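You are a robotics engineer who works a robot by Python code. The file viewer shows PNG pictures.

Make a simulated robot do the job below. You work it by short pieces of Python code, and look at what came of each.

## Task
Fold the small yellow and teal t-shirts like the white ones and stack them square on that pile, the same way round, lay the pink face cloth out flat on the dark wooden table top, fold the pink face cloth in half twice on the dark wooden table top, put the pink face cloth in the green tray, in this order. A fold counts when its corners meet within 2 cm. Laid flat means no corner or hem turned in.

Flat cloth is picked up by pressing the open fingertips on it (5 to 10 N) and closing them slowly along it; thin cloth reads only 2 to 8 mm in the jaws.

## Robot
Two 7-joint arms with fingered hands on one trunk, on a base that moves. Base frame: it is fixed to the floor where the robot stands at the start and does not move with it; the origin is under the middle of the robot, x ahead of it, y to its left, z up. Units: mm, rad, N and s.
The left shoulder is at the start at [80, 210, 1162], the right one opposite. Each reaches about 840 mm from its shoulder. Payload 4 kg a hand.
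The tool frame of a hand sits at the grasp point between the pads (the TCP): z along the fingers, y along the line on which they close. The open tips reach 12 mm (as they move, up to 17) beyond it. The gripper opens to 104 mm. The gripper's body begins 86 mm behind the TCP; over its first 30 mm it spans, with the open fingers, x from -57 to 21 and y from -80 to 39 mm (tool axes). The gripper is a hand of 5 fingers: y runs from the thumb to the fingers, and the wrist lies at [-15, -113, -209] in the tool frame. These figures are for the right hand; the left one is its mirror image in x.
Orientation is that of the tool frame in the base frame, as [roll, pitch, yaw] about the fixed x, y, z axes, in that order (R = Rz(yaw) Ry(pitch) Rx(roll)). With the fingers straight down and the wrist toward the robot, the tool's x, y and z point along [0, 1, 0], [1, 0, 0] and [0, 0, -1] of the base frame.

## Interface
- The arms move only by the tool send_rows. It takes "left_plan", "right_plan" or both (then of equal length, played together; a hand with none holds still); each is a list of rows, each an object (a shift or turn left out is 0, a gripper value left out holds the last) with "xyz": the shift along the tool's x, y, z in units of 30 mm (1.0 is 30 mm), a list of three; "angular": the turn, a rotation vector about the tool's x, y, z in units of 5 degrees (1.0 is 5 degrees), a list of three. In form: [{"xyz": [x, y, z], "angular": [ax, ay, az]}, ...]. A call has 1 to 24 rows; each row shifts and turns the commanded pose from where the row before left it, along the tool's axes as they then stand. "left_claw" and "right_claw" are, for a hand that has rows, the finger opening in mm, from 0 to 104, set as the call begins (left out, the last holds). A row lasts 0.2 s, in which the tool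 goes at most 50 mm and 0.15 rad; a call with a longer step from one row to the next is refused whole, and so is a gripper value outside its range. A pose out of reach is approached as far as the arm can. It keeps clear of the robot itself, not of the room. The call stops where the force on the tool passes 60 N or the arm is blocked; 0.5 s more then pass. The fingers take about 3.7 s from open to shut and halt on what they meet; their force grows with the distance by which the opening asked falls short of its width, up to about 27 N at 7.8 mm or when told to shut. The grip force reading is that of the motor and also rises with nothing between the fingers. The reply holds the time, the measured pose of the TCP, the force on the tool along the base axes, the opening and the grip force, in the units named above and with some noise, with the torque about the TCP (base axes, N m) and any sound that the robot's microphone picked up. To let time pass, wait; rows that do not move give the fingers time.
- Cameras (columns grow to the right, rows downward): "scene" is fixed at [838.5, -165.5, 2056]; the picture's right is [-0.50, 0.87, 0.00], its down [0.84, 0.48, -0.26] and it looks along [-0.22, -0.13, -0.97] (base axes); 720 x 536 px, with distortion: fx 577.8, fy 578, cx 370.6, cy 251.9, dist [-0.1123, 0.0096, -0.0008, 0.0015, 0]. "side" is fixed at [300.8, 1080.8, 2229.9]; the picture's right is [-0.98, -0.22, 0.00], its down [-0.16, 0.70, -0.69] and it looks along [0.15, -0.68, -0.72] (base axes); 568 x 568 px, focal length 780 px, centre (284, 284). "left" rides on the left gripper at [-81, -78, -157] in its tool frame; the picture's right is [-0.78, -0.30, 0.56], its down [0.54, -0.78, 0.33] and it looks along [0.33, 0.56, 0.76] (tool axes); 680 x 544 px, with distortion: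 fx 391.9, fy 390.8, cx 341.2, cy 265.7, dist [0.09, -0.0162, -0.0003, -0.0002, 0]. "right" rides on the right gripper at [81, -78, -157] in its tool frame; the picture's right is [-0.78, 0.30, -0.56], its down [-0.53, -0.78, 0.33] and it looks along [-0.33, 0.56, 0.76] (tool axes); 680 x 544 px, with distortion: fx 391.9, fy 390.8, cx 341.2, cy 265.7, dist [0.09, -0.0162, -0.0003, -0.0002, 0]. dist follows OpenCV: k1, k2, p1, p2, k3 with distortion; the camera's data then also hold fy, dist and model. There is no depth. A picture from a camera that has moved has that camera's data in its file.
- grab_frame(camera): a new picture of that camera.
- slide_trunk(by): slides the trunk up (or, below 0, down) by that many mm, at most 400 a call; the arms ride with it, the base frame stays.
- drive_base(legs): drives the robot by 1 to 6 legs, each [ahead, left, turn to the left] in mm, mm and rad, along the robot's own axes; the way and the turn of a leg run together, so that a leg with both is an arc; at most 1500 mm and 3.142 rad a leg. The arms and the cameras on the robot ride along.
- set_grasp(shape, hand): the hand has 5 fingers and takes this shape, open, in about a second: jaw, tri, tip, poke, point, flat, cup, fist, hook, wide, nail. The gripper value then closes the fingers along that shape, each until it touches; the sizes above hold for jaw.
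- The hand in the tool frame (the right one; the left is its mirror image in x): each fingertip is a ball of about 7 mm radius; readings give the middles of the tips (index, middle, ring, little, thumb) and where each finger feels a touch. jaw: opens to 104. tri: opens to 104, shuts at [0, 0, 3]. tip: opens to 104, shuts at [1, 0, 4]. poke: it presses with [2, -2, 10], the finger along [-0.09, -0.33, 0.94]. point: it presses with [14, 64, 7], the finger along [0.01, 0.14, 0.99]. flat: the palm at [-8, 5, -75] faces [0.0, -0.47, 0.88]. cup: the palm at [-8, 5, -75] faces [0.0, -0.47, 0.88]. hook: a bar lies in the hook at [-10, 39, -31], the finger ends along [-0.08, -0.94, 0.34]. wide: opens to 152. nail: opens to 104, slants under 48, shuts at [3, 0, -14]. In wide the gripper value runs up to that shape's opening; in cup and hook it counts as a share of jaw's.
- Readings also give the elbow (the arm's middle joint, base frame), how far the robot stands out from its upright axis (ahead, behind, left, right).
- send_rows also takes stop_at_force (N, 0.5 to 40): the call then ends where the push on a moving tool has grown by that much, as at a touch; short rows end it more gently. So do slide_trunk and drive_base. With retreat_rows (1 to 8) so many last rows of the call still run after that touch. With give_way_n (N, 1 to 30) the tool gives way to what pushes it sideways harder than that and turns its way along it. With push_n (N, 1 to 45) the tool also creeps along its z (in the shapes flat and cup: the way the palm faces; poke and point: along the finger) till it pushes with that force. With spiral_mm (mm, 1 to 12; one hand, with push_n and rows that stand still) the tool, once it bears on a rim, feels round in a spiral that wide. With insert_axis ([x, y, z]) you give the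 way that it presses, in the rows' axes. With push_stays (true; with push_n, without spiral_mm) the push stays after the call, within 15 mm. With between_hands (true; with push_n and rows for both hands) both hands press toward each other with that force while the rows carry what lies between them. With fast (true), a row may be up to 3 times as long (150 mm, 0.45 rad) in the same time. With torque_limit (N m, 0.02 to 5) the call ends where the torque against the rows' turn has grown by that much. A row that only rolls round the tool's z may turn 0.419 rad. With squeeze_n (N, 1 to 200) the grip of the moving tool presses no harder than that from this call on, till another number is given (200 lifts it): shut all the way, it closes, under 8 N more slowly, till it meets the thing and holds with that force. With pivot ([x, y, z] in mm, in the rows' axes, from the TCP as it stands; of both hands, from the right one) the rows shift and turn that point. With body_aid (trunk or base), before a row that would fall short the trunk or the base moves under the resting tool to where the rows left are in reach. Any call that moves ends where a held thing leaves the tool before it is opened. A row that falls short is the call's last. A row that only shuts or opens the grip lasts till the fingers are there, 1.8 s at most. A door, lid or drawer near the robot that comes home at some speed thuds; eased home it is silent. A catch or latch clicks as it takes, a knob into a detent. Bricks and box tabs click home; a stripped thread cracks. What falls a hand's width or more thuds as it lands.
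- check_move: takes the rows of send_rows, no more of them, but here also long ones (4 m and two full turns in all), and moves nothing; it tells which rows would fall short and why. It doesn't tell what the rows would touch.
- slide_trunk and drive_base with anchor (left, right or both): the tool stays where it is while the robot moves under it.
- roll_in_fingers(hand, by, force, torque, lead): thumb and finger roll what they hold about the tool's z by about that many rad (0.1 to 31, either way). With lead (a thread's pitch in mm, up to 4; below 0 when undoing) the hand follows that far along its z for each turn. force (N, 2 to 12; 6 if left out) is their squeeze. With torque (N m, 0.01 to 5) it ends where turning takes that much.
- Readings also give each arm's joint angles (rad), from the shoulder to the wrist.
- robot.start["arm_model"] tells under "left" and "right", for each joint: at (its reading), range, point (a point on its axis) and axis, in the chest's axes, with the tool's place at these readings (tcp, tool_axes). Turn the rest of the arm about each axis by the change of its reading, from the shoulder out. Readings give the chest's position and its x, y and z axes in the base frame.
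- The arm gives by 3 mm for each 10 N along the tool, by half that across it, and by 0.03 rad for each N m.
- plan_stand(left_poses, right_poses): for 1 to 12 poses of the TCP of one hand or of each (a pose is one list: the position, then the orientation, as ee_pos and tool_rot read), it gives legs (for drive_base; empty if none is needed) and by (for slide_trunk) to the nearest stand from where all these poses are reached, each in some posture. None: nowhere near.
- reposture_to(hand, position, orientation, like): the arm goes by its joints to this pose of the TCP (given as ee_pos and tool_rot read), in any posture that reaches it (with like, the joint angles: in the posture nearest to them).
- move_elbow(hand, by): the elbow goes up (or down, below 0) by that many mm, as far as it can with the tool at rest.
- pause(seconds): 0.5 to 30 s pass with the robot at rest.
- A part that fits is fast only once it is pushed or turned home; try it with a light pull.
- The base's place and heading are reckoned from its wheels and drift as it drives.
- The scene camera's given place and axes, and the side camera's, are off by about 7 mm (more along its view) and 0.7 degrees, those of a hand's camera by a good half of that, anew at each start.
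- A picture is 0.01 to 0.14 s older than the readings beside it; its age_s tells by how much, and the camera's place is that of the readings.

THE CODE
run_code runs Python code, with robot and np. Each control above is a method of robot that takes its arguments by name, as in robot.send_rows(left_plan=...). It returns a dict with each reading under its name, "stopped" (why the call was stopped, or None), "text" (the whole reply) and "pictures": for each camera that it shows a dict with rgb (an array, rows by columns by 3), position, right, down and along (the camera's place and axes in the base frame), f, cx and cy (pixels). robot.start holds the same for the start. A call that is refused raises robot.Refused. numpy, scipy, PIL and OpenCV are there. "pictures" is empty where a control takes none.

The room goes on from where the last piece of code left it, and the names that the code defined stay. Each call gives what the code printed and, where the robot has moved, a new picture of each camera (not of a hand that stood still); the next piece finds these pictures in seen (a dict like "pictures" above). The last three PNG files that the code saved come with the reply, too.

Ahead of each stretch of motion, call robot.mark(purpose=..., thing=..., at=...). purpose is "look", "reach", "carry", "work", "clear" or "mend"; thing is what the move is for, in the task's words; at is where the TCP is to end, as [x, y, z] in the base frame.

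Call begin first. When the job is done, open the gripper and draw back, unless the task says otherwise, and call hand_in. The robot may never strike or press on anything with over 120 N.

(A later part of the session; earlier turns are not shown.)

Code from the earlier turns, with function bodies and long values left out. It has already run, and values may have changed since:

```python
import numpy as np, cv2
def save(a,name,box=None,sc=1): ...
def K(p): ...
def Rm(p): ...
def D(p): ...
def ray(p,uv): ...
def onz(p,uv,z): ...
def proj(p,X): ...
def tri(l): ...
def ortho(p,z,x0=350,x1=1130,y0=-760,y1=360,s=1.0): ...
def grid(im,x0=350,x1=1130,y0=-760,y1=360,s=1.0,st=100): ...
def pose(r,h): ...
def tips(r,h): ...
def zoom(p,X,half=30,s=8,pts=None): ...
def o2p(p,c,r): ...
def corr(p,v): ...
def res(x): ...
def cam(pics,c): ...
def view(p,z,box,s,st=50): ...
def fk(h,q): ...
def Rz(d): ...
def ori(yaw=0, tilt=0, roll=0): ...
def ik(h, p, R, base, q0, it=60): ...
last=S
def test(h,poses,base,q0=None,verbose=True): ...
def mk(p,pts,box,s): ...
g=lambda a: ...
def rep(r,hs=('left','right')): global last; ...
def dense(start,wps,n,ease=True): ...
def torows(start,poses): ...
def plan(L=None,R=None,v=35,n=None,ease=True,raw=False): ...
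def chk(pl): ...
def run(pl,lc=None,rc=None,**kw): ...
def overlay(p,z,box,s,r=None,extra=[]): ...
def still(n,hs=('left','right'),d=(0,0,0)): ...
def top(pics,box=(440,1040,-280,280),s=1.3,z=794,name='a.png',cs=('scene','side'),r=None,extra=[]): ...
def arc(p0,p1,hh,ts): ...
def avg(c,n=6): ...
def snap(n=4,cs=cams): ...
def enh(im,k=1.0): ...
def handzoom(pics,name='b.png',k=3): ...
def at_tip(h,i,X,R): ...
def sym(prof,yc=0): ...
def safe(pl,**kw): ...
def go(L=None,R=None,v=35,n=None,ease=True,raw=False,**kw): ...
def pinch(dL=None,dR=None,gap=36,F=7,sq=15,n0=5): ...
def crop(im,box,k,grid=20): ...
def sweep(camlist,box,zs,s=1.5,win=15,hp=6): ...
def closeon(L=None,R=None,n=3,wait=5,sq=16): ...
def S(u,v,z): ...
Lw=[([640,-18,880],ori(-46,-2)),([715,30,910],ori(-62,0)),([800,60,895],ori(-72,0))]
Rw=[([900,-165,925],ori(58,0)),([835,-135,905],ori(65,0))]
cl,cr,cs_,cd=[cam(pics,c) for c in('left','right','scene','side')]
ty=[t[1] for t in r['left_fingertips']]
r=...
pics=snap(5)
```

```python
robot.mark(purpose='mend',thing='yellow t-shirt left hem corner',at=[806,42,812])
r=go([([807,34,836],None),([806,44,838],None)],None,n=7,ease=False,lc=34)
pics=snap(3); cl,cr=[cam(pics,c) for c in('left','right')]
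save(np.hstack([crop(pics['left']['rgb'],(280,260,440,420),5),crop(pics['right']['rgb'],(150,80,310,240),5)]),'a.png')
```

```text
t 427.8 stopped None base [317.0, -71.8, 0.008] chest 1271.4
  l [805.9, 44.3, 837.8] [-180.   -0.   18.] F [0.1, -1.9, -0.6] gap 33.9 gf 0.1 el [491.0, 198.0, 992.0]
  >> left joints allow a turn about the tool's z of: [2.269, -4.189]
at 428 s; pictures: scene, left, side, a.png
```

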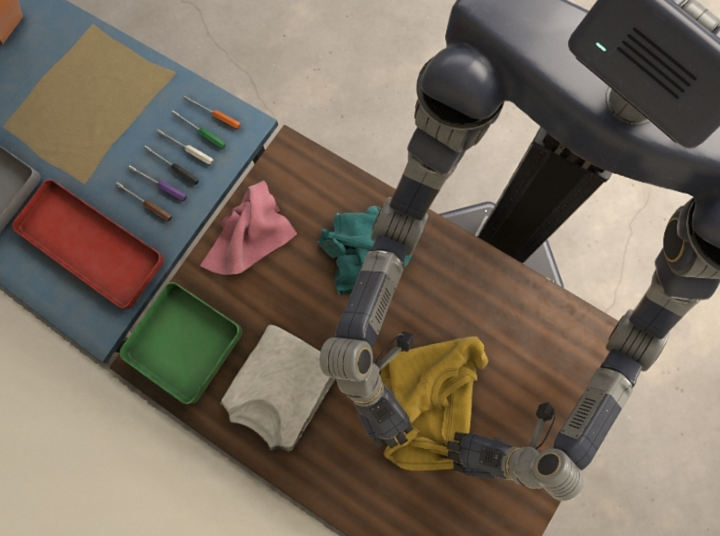

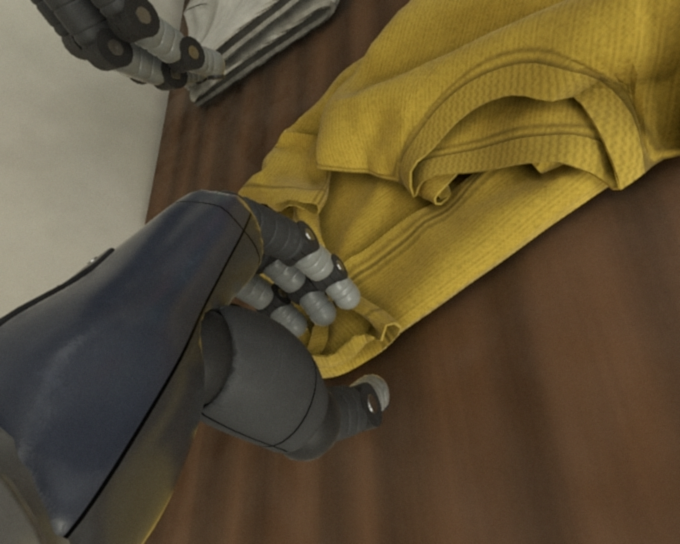

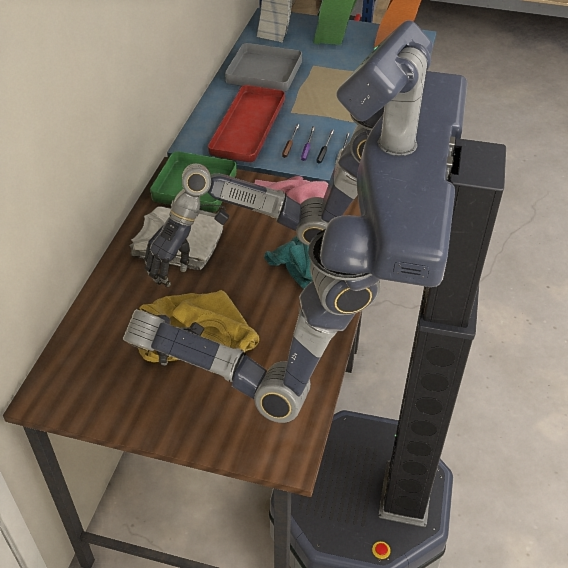

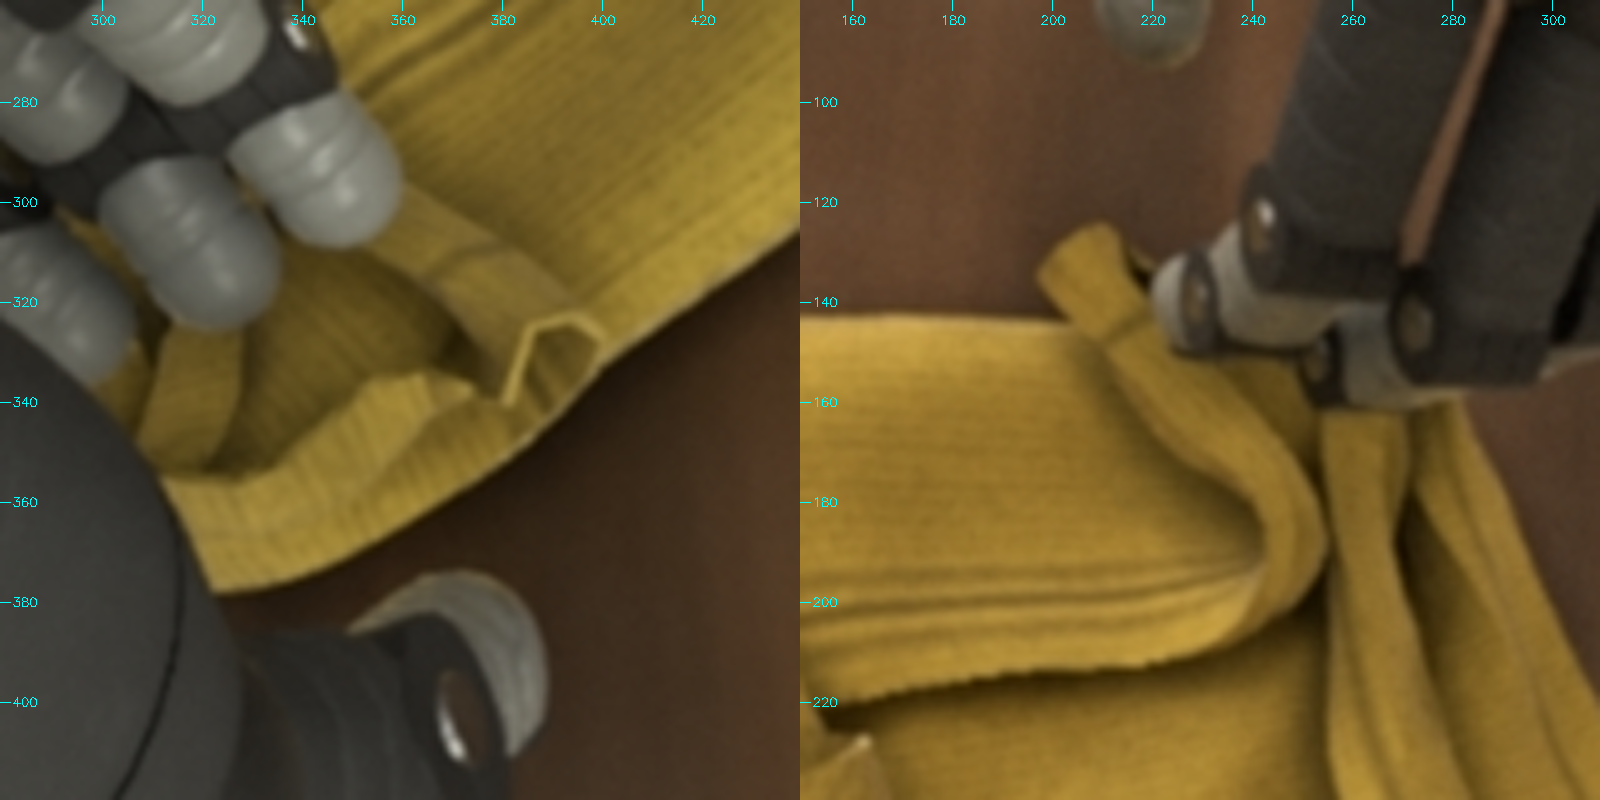

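```python
print(tri([(cl,(397,325)),(cr,(198,135))]))
r=go([([804,39,813],ori(-72,14))],None,v=12)
r=closeon(L=(0,0,-1),n=2,wait=6,sq=22)
pics=snap(3); handzoom(pics)
ty=[t[1] for t in r['left_fingertips']]
if max(ty[:2])-ty[4]>7:
    r=go([([808,46,842],None),([826,80,872],ori(-66,12)),([835,118,880],ori(-62,10))],None,v=24)
pics=snap(5)
save(np.hstack([pics['left']['rgb'],pics['right']['rgb']]),'c.png')
top(pics,box=(720,950,-170,130),s=2.6,z=812,name='a.png',cs=('left','right'))
```

```text
(array([791.3,  33.7, 812.6]), [1.3, 1.3])
t 429.0 stopped None base [317.0, -71.8, 0.008] chest 1271.4
  l [804.4, 39.3, 813.3] [166.   0.  18.] F [-1.0, 0.3, 0.1] gap 33.9 gf 0.1 el [466.0, 190.0, 984.0]
  >> left joints allow a turn about the tool's z of: [2.094, -4.189]
t 432.5 stopped None base [317.0, -71.8, 0.008] chest 1271.4
  l [804.3, 38.9, 812.0] [166.   0.  18.] F [-1.4, 0.5, 0.2] gap 0.0 gf 21.7 el [467.0, 190.0, 984.0]
  >> left_mean force: [-1.18, 0.26, 0.41] | right_mean force: [1.15, 0.14, 0.31] | left joints allow a turn about the tool's z of: [2.094, -4.189]
left tips y [7.9, -1.3, 0.3, 2.0, -0.2]
t 434.5 stopped None base [317.0, -71.8, 0.008] chest 1271.4
  l [834.6, 118.2, 879.7] [170.   0.  28.] F [-0.7, -1.3, 0.4] gap 0.0 gf 22.4 el [487.0, 212.0, 994.0]
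  >> left joints allow a turn about the tool's z of: [2.094, -4.363]
at 435 s; pictures: scene, left, side, b.png, c.png, a.png
```

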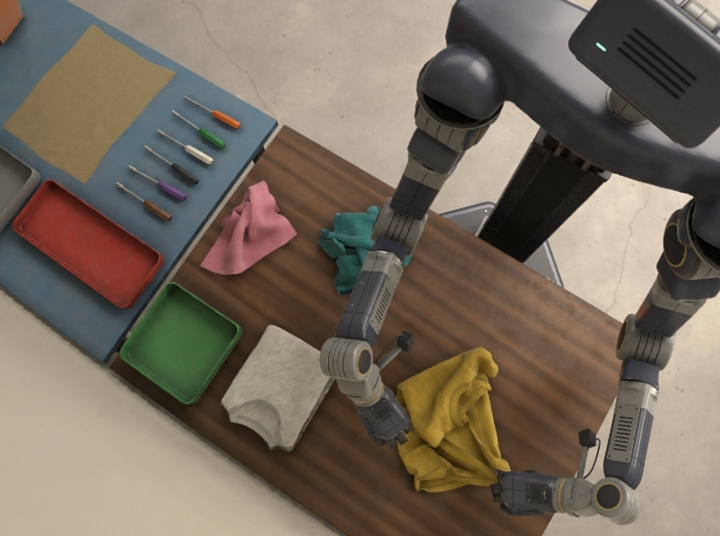

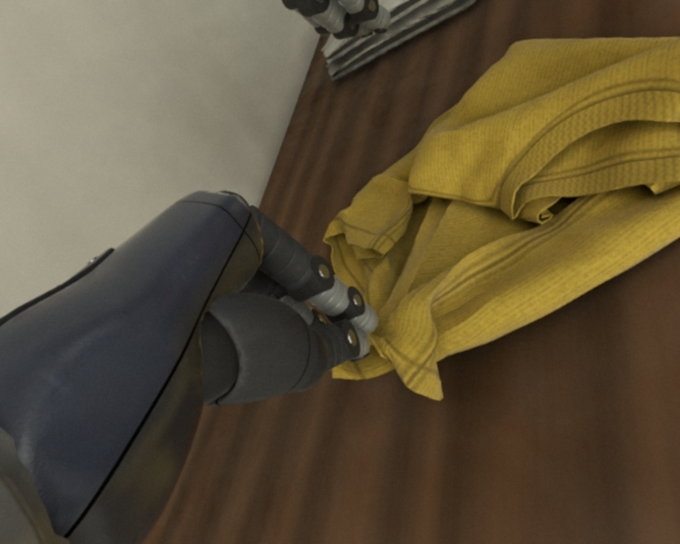

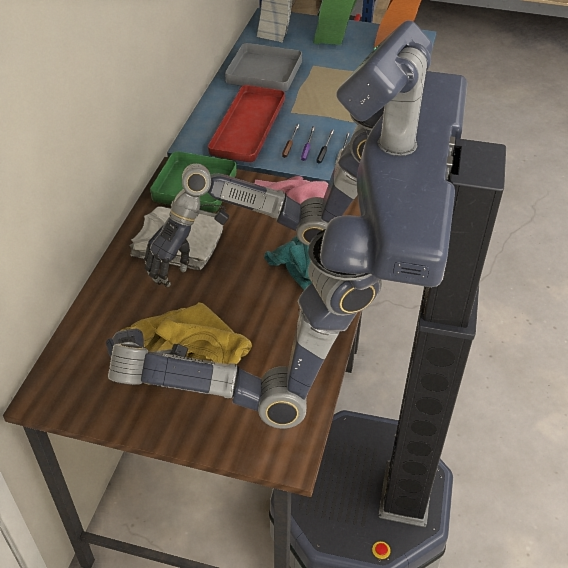

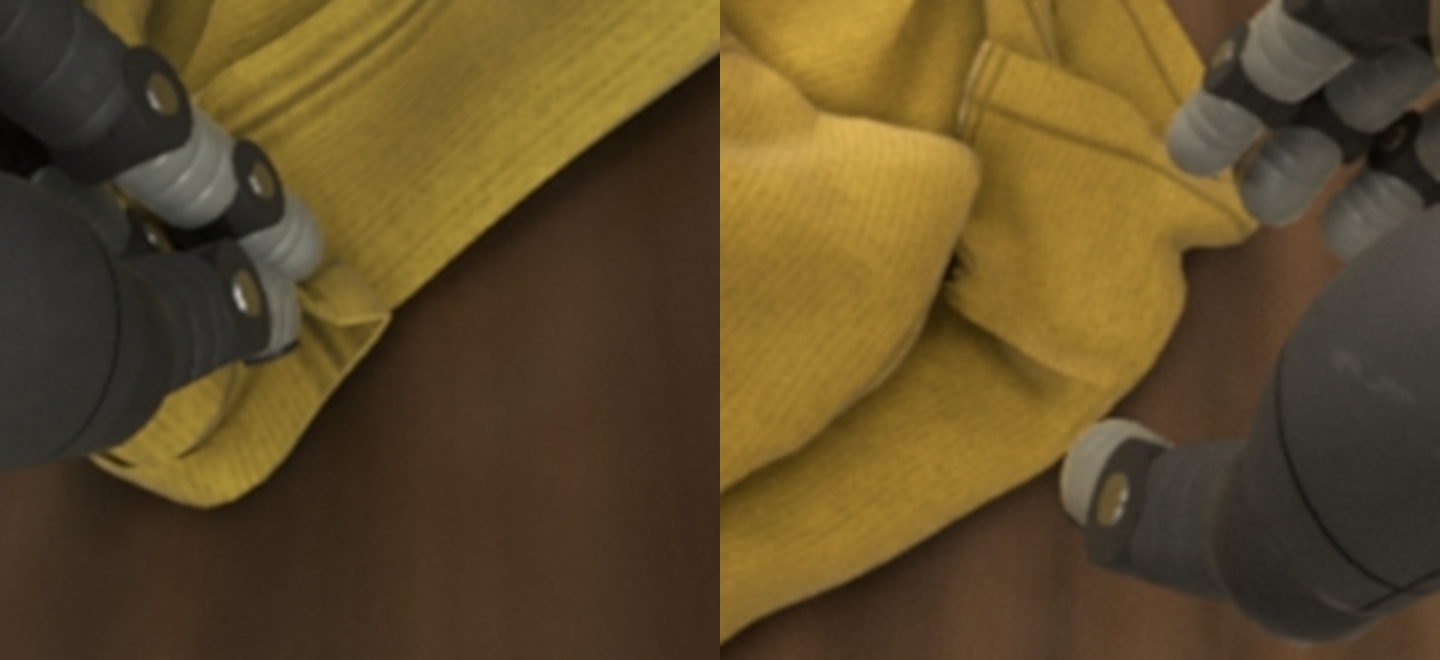

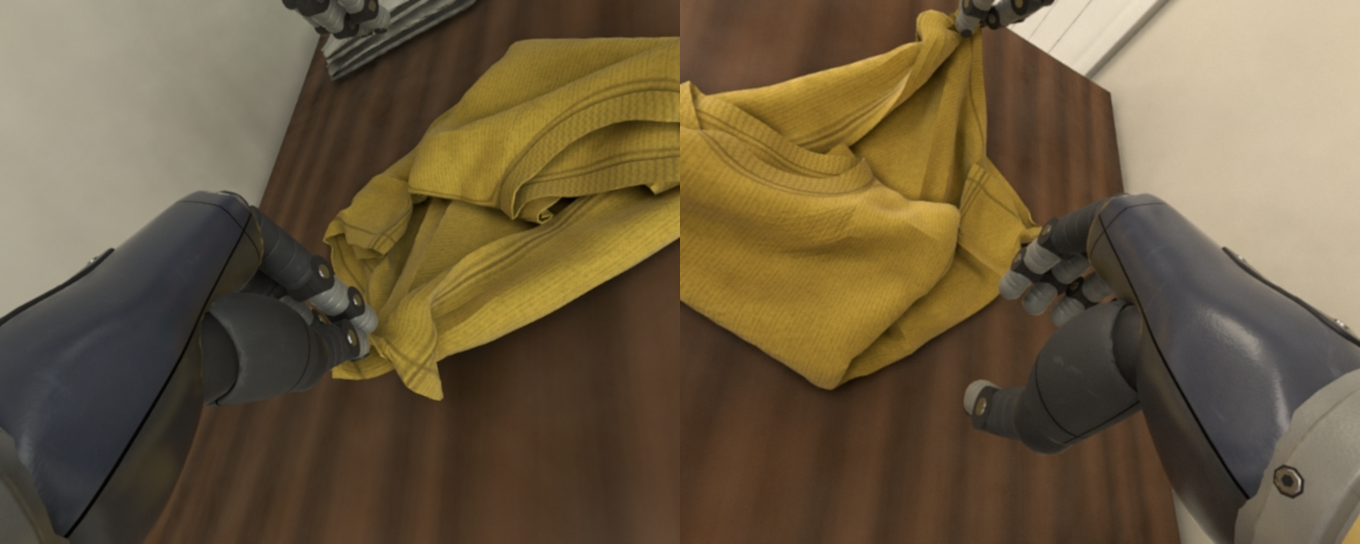

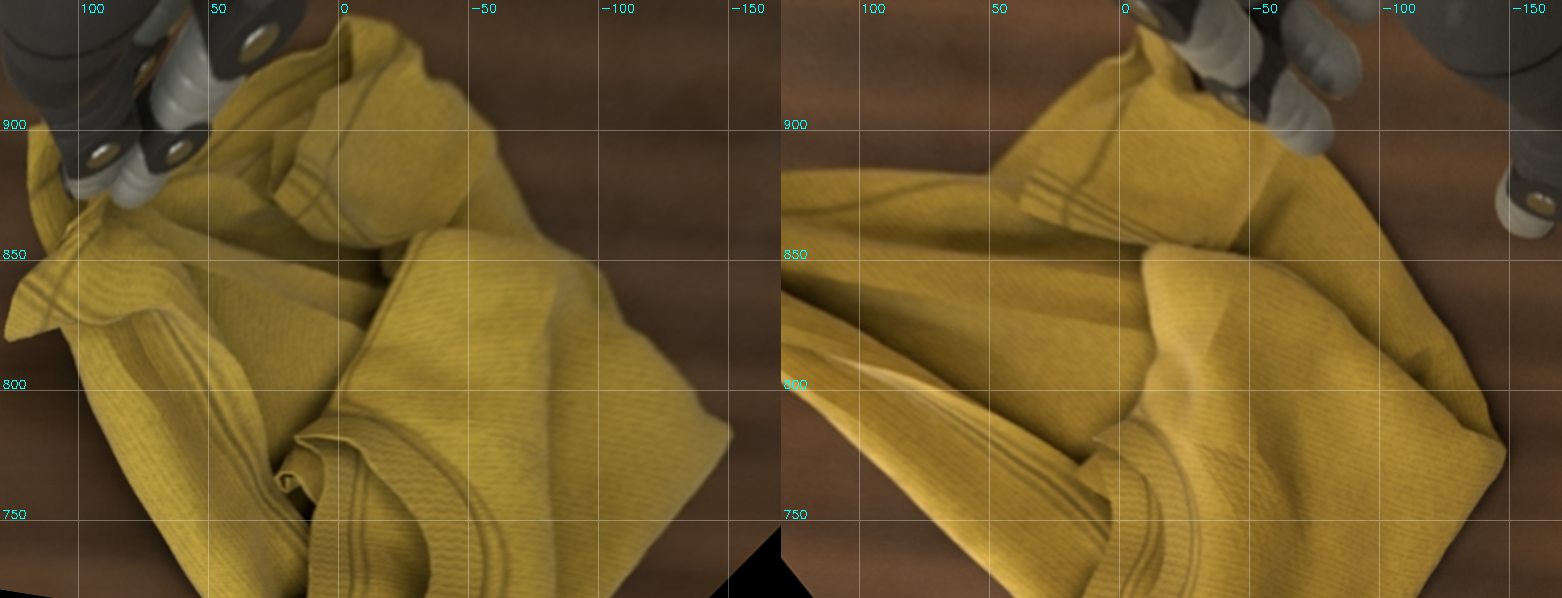

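```python
cl,cr,cs_,cd=[cam(pics,c) for c in('left','right','scene','side')]
save(np.hstack([crop(pics['left']['rgb'],(310,190,490,410),4.2),crop(pics['right']['rgb'],(190,0,370,220),4.2)]),'a.png')
print('R corner',tri([(cl,(386,254)),(cr,(289,165))]))
print('L corner',tri([(cl,(441,400)),(cr,(238,13))]))
print(last['left_fingertips'])
```

```text
R corner (array([864.6,  30.4, 818.6]), [2.1, 2.1])
L corner (array([806. , 134.6, 843.2]), [1.4, 1.4])
[[-7.3, 9.6, 6.0], [13.3, -1.3, 4.5], [28.2, 0.6, 0.2], [43.6, 2.0, -12.7], [0.5, -0.2, 3.6]]
at 435 s; pictures: a.png
```

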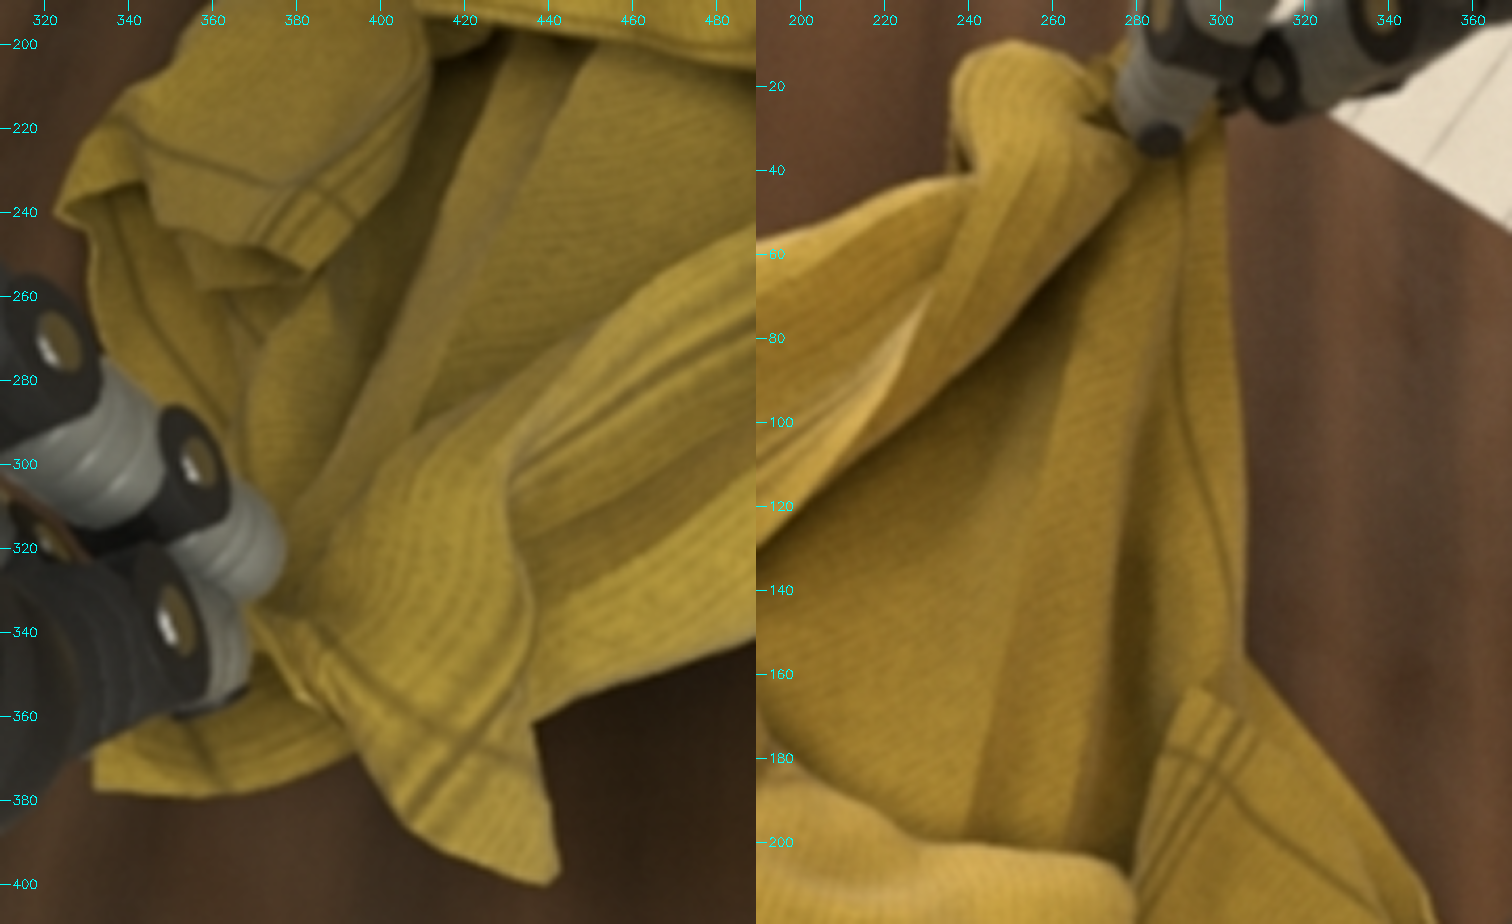

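```python
r=go([([838,122,838],ori(-62,4)),([850,108,816],ori(-62,0))],None,v=18)
r=go([([852,106,818],None)],None,n=8,ease=False,lc=40)
r=go([([852,112,860],None),([825,175,890],ori(-70,0))],[([845,-80,900],ori(70,0)),([850,-40,885],ori(72,0))],v=26)
pics=snap(5); cl,cr,cs_,cd=[cam(pics,c) for c in('left','right','scene','side')]
save(np.hstack([pics['left']['rgb'],pics['right']['rgb']]),'c.png')
top(pics,box=(740,970,-100,190),s=2.7,z=808,name='a.png',cs=('left','right'))
```

```text
t 436.0 stopped None base [317.0, -71.8, 0.008] chest 1271.1
  l [850.4, 107.8, 815.7] [-180.   -0.   28.] F [-0.8, 0.5, 1.3] gap 0.0 gf 21.7 el [508.0, 214.0, 1002.0]
  >> left joints allow a turn about the tool's z of: [1.222, -3.491]
t 438.8 stopped None base [317.0, -71.8, 0.008] chest 1271.1
  l [852.2, 106.6, 818.2] [180.  -0.  28.] F [-1.2, 0.2, -0.2] gap 40.5 gf 0.1 el [510.0, 214.0, 1003.0]
  >> left joints allow a turn about the tool's z of: [1.222, -3.491]
t 441.0 stopped None base [317.0, -71.8, 0.008] chest 1271.1
  l [824.6, 174.9, 890.4] [-180.    0.   20.] F [-0.5, 0.3, -0.1] gap 40.5 gf 0.1 el [512.0, 242.0, 1014.0]
  r [850.2, -40.4, 884.8] [-180.    0.  162.] F [0.1, 0.9, 1.1] gap 42.6 gf 0.1 el [561.0, -270.0, 1018.0]
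  >> left joints allow a turn about the tool's z of: [2.094, -4.538] | right joints allow a turn about the tool's z of: [2.967, -1.047]
at 441 s; pictures: scene, right, left, side, c.png, a.png
```

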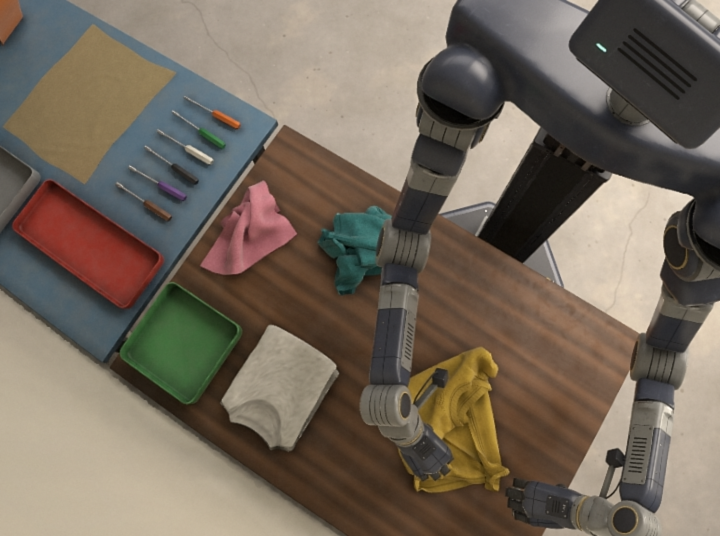

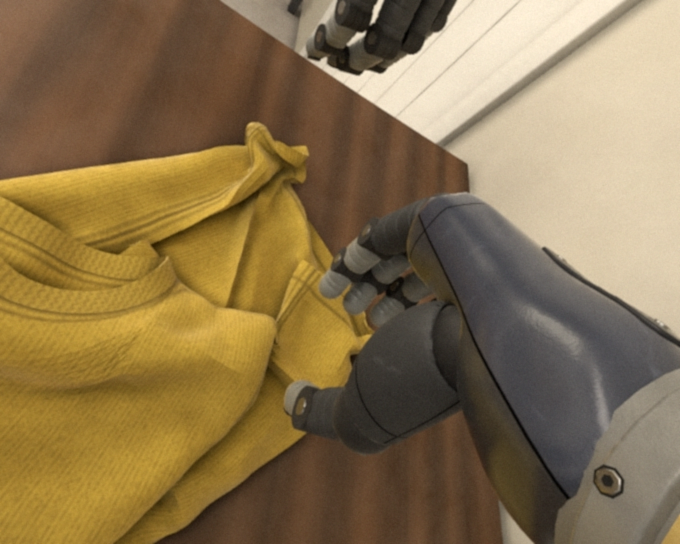

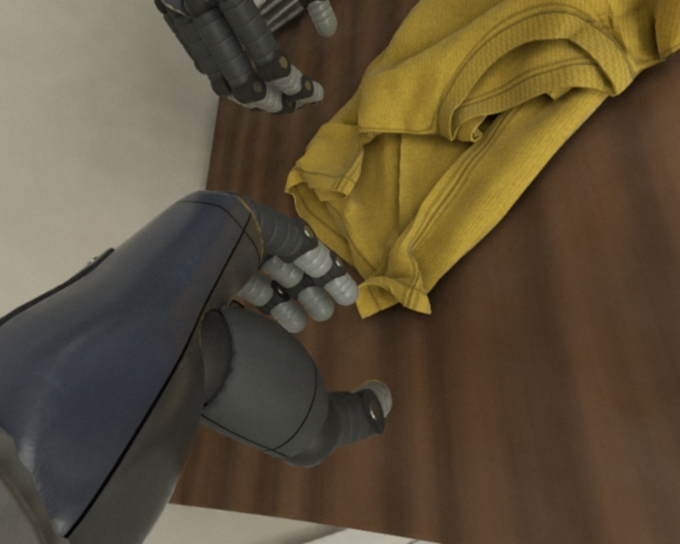

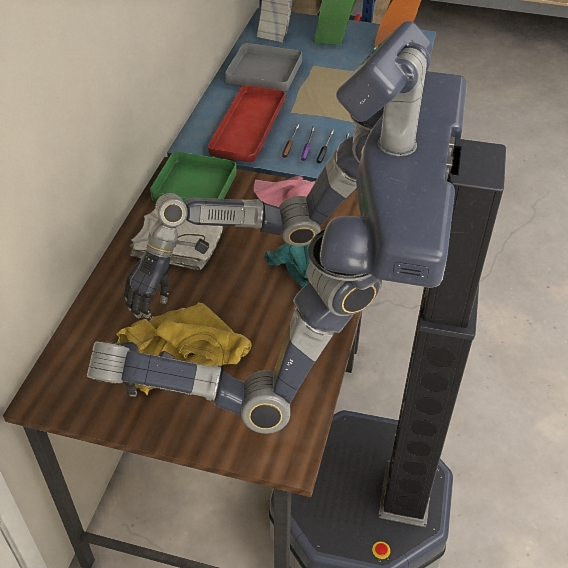

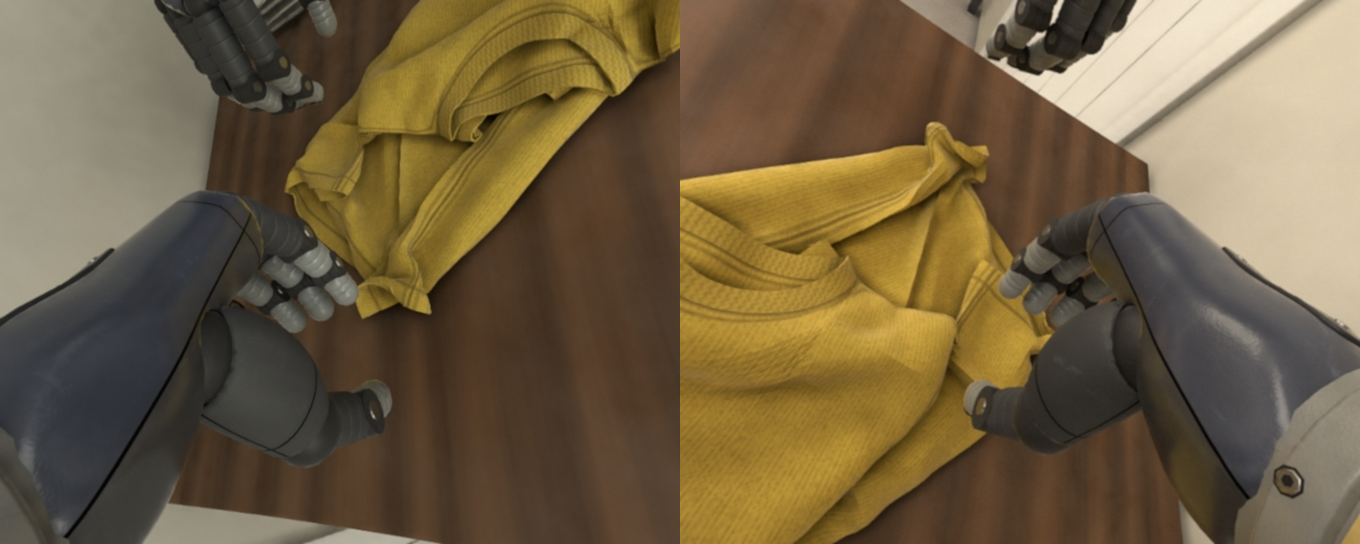

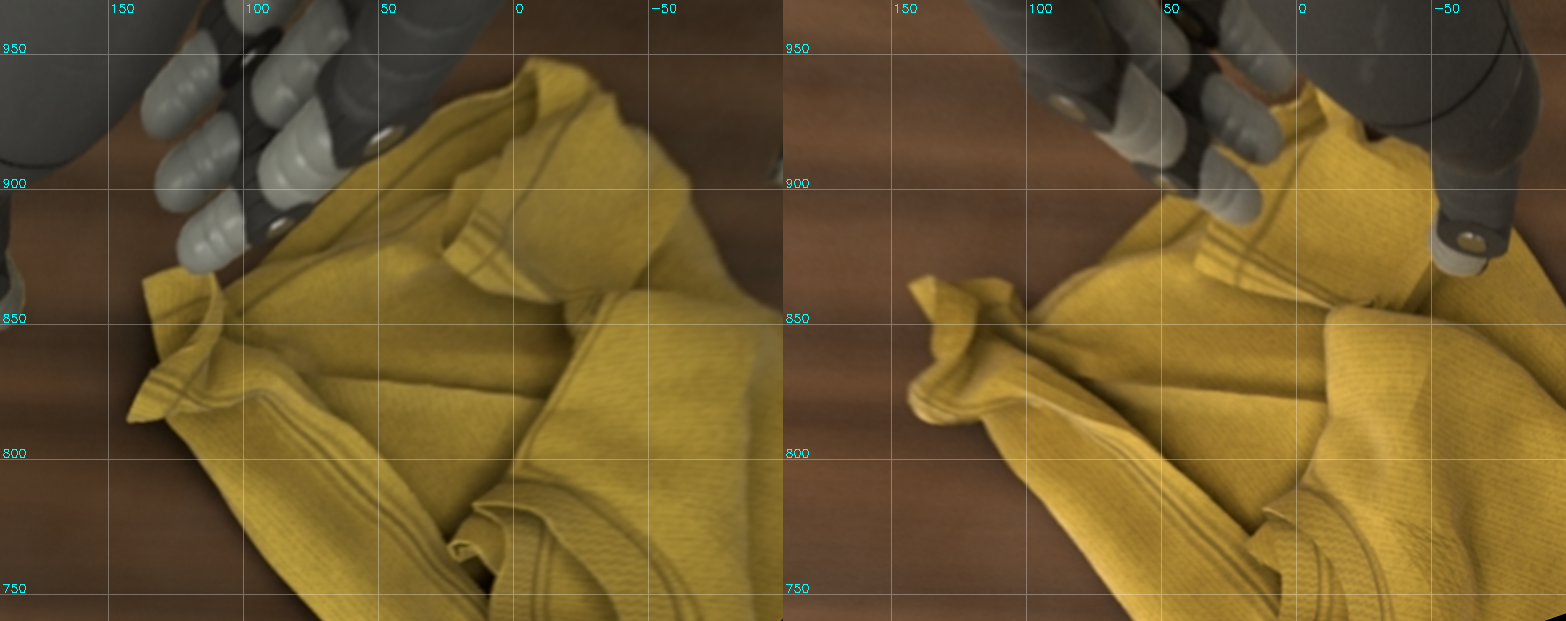

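```python
print('R corner',tri([(cl,(346,195)),(cr,(302,260))]), 'R seam',tri([(cl,(359,172)),(cr,(284,291))]))
print('L tip',tri([(cl,(431,313)),(cr,(249,128))]))
box=(800,930,-50,160);s=2
Z,C=sweep([cl,cr],box,np.arange(792,840,1.),s,win=10,hp=3)
for x in range(910,809,-10):
    print(x,' '.join(('%4d'%Z[int((box[1]-x)*s),int((box[3]-y)*s)] if C[int((box[1]-x)*s),int((box[3]-y)*s)]>.5 else '   .') for y in range(150,-41,-10)))
print('    '+' '.join('%4d'%y for y in range(150,-41,-10)))
```

```text
R corner (array([869.2,  33.3, 816.7]), [2.1, 2.1]) R seam (array([860.8,   9.3, 809. ]), [1.6, 1.6])
L tip (array([817. , 140.6, 800.5]), [0.5, 0.5])
910  811    .    .    .  812    .    .    .    .    .    .  814  813  838  807  839    .    .    .  817
900  826  792  798  830    .    .    .    .    .    .    .    .  831  830  800  816  816  825  826    .
890  807    .    .  822    .  816    .    .  792  810    .    .  818  800  800  815    .  823  826  824
880  822    .    .  810  823  792  792  814  809  793  807  828  823  824    .  792  811    .    .    .
870  825  812    .  836  821    .    .    .  804  806  808  826  817  823    .  816  794  795    .    .
860  813  812  811    .  806    .  810  802  808  821  827  831  817  814  812  814  813  794    .    .
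850    .  810  809  805  817    .  798  797    .  797    .    .  830  804  811  812  814    .    .    .
840  811  810  810  821  817  813    .    .  795  803  806  807  808  808  809  815  817  817  837  835
830  812  812  811  816  815  816    .  811  823  811  814  813  813  812  811  811    .  816    .    .
820  810    .  799  799    .  820  819  792  807  808  816  815  814  814  813  811  810  810    .  826
810  805  805  799  800  801    .  835    .  815  809  809    .  820    .    .  803  804    .    .  821
     150  140  130  120  110  100   90   80   70   60   50   40   30   20   10    0  -10  -20  -30  -40
at 441 s; pictures: none, as the robot has not moved
```

```python
robot.mark(purpose='reach',thing='yellow t-shirt hem corners',at=[824,147,812])
Lw=[([824,152,850],ori(-88,4)),([824,147,812],ori(-90,5))]
Rw=[([874,12,858],ori(64,0)),([877,20,820],ori(62,0))]
r=go(Lw,Rw,v=22,rc=32)
pics=snap(3); handzoom(pics); save(np.hstack([pics['left']['rgb'],pics['right']['rgb']]),'c.png')
```

```text
t 442.7 stopped None base [317.0, -71.8, 0.008] chest 1271.1
  l [824.2, 146.6, 812.5] [175.   0.   0.] F [-1.0, -0.4, 0.6] gap 40.5 gf 0.0 el [538.0, 238.0, 1025.0]
  r [877.0, 21.0, 819.8] [180.  -0. 152.] F [1.0, -1.7, 0.5] gap 33.0 gf 0.1 el [573.0, -237.0, 1030.0]
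  >> left joints allow a turn about the tool's z of: [1.396, -4.538] | right joints allow a turn about the tool's z of: [1.92, -0.698]
at 443 s; pictures: scene, right, left, side, b.png, c.png
```

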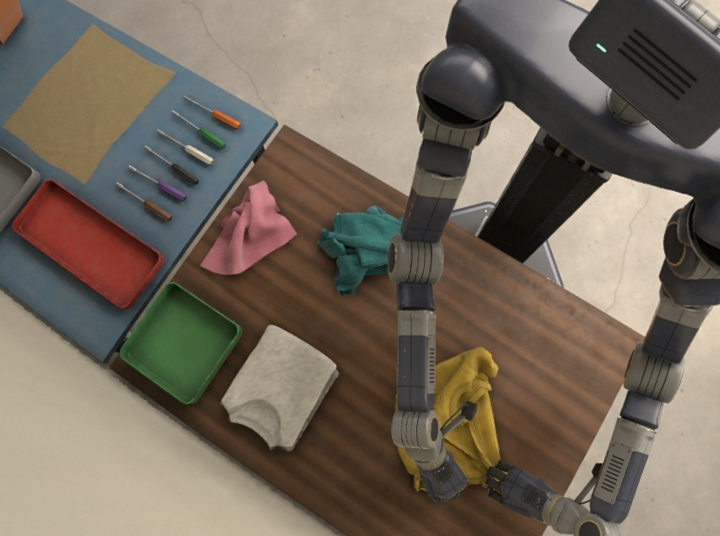

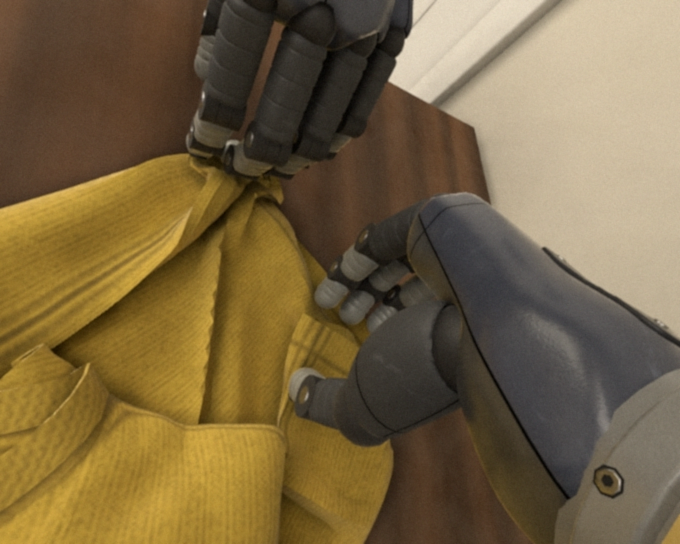

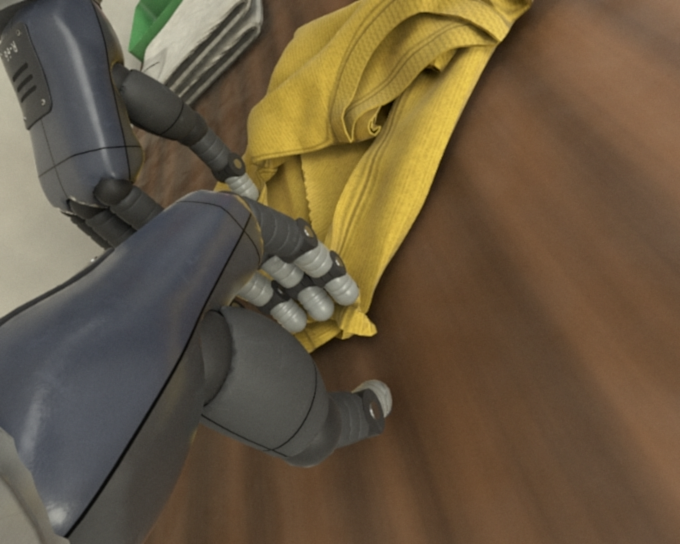

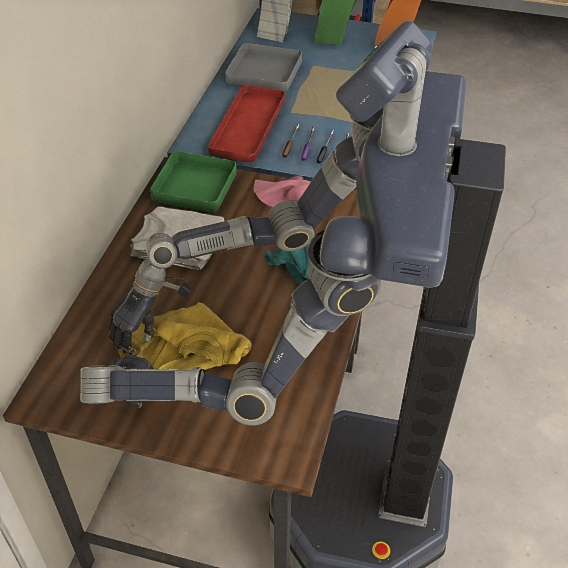

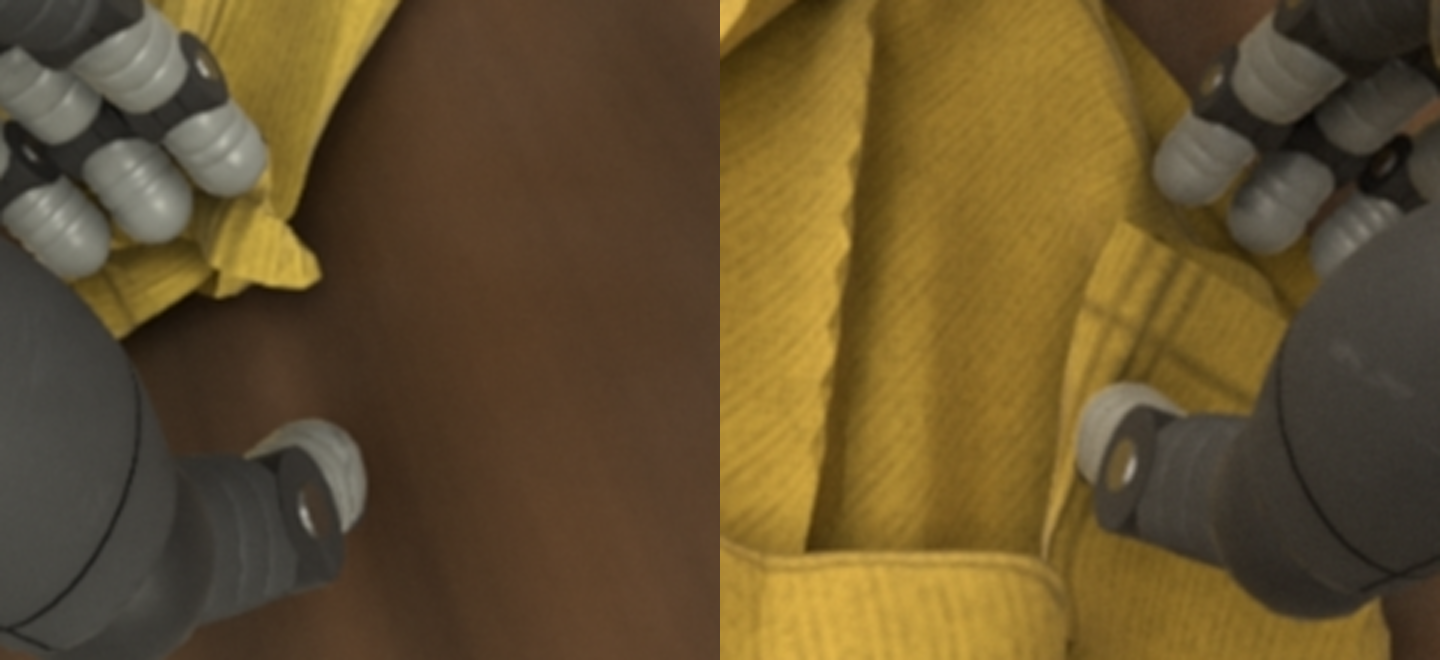

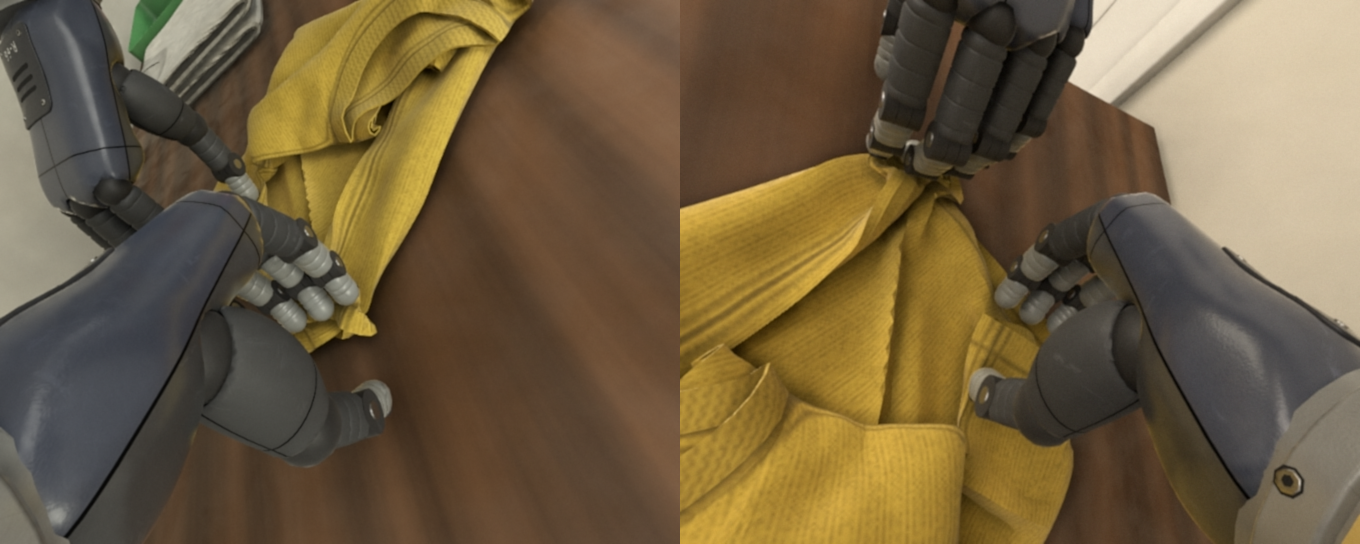

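```python
r=closeon(R=(-1,-2,-4),n=2,wait=6,sq=22)
r=go([([824,145,810],ori(-90,11))],None,v=8)
r=pinch(19,None,gap=40,F=6,sq=22,n0=3)
pics=snap(3); handzoom(pics)
p,_=pose(r,'left'); q,_=pose(r,'right')
r=go([(p+[0,8,25],None),(p+[0,35,60],ori(-80,8))],[(q+[0,-8,22],None),(q+[-5,-50,52],None)],v=20)
print(r['left_fingertips'],r['right_fingertips'])
pics=snap(3); save(np.hstack([pics['left']['rgb'],pics['right']['rgb']]),'c.png')
```

```text
t 444.7 stopped None base [317.0, -71.8, 0.008] chest 1271.1
  r [875.9, 18.6, 816.0] [180.  -0. 152.] F [-1.5, -0.1, 0.3] gap 0.0 gf 22.4 el [571.0, -239.0, 1028.0]
  >> left_mean force: [-1.31, -0.43, 0.76] | right_mean force: [-1.11, 0.78, 0.37] | right joints allow a turn about the tool's z of: [1.92, -0.698]
right tips y [3.3, 1.1, -0.2, 2.2, -9.0]
t 445.7 stopped None base [317.0, -71.8, 0.008] chest 1271.1
  l [824.3, 144.5, 810.6] [169.  -0.  -0.] F [-0.9, 0.3, 0.2] gap 40.5 gf 0.1 el [542.0, 239.0, 1028.0]
  >> left joints allow a turn about the tool's z of: [1.047, -4.712]
t 446.8 stopped None base [317.0, -71.8, 0.008] chest 1271.2
  l [824.7, 143.6, 806.7] [169.  -0.  -0.] F [-1.0, 0.8, 5.6] gap 41.4 gf 0.0 el [543.0, 238.0, 1028.0]
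  >> left_mean force: [-0.51, 0.76, 2.89] | left_touch: [-, -, -, -, [-5.3, -30.6, 11.3]] | right_mean force: [-0.84, 0.0, 0.12] | left joints allow a turn about the tool's z of: [0.873, -4.712]
t 449.4 stopped None base [317.0, -71.8, 0.008] chest 1271.2
  l [824.7, 123.1, 805.7] [169.  -1.  -0.] F [-0.4, 0.9, 6.9] gap 0.0 gf 22.2 el [541.0, 230.0, 1024.0]
  >> left_mean force: [-0.23, 1.1, 5.75] | right_mean force: [0.31, 0.31, -0.14] | left joints allow a turn about the tool's z of: [1.047, -4.538]
left tips y [-0.5, 2.4, -1.2, 1.7, -6.8]
t 451.2 stopped None base [317.0, -71.8, 0.008] chest 1271.0
  l [824.5, 158.0, 862.1] [172.   1.  10.] F [-0.7, -1.7, -1.1] gap 0.0 gf 3.0 el [522.0, 239.0, 1017.0]
  r [870.4, -31.2, 868.4] [180.  -0. 152.] F [1.7, 1.3, -0.7] gap 0.0 gf 22.1 el [561.0, -266.0, 1018.0]
  >> left joints allow a turn about the tool's z of: [1.745, -3.316] | right joints allow a turn about the tool's z of: [2.443, -1.047]
[[-5.6, 4.3, 4.6], [10.6, 3.1, 4.0], [27.2, 3.4, -0.8], [43.0, 6.1, -11.8], [1.2, -3.2, 3.1]] [[6.6, 3.3, 3.6], [-12.9, 1.1, 4.5], [-28.3, -0.2, 0.8], [-42.2, 2.2, -11.9], [-2.4, -8.8, 3.9]]
at 453 s; pictures: scene, right, left, side, b.png, c.png
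```

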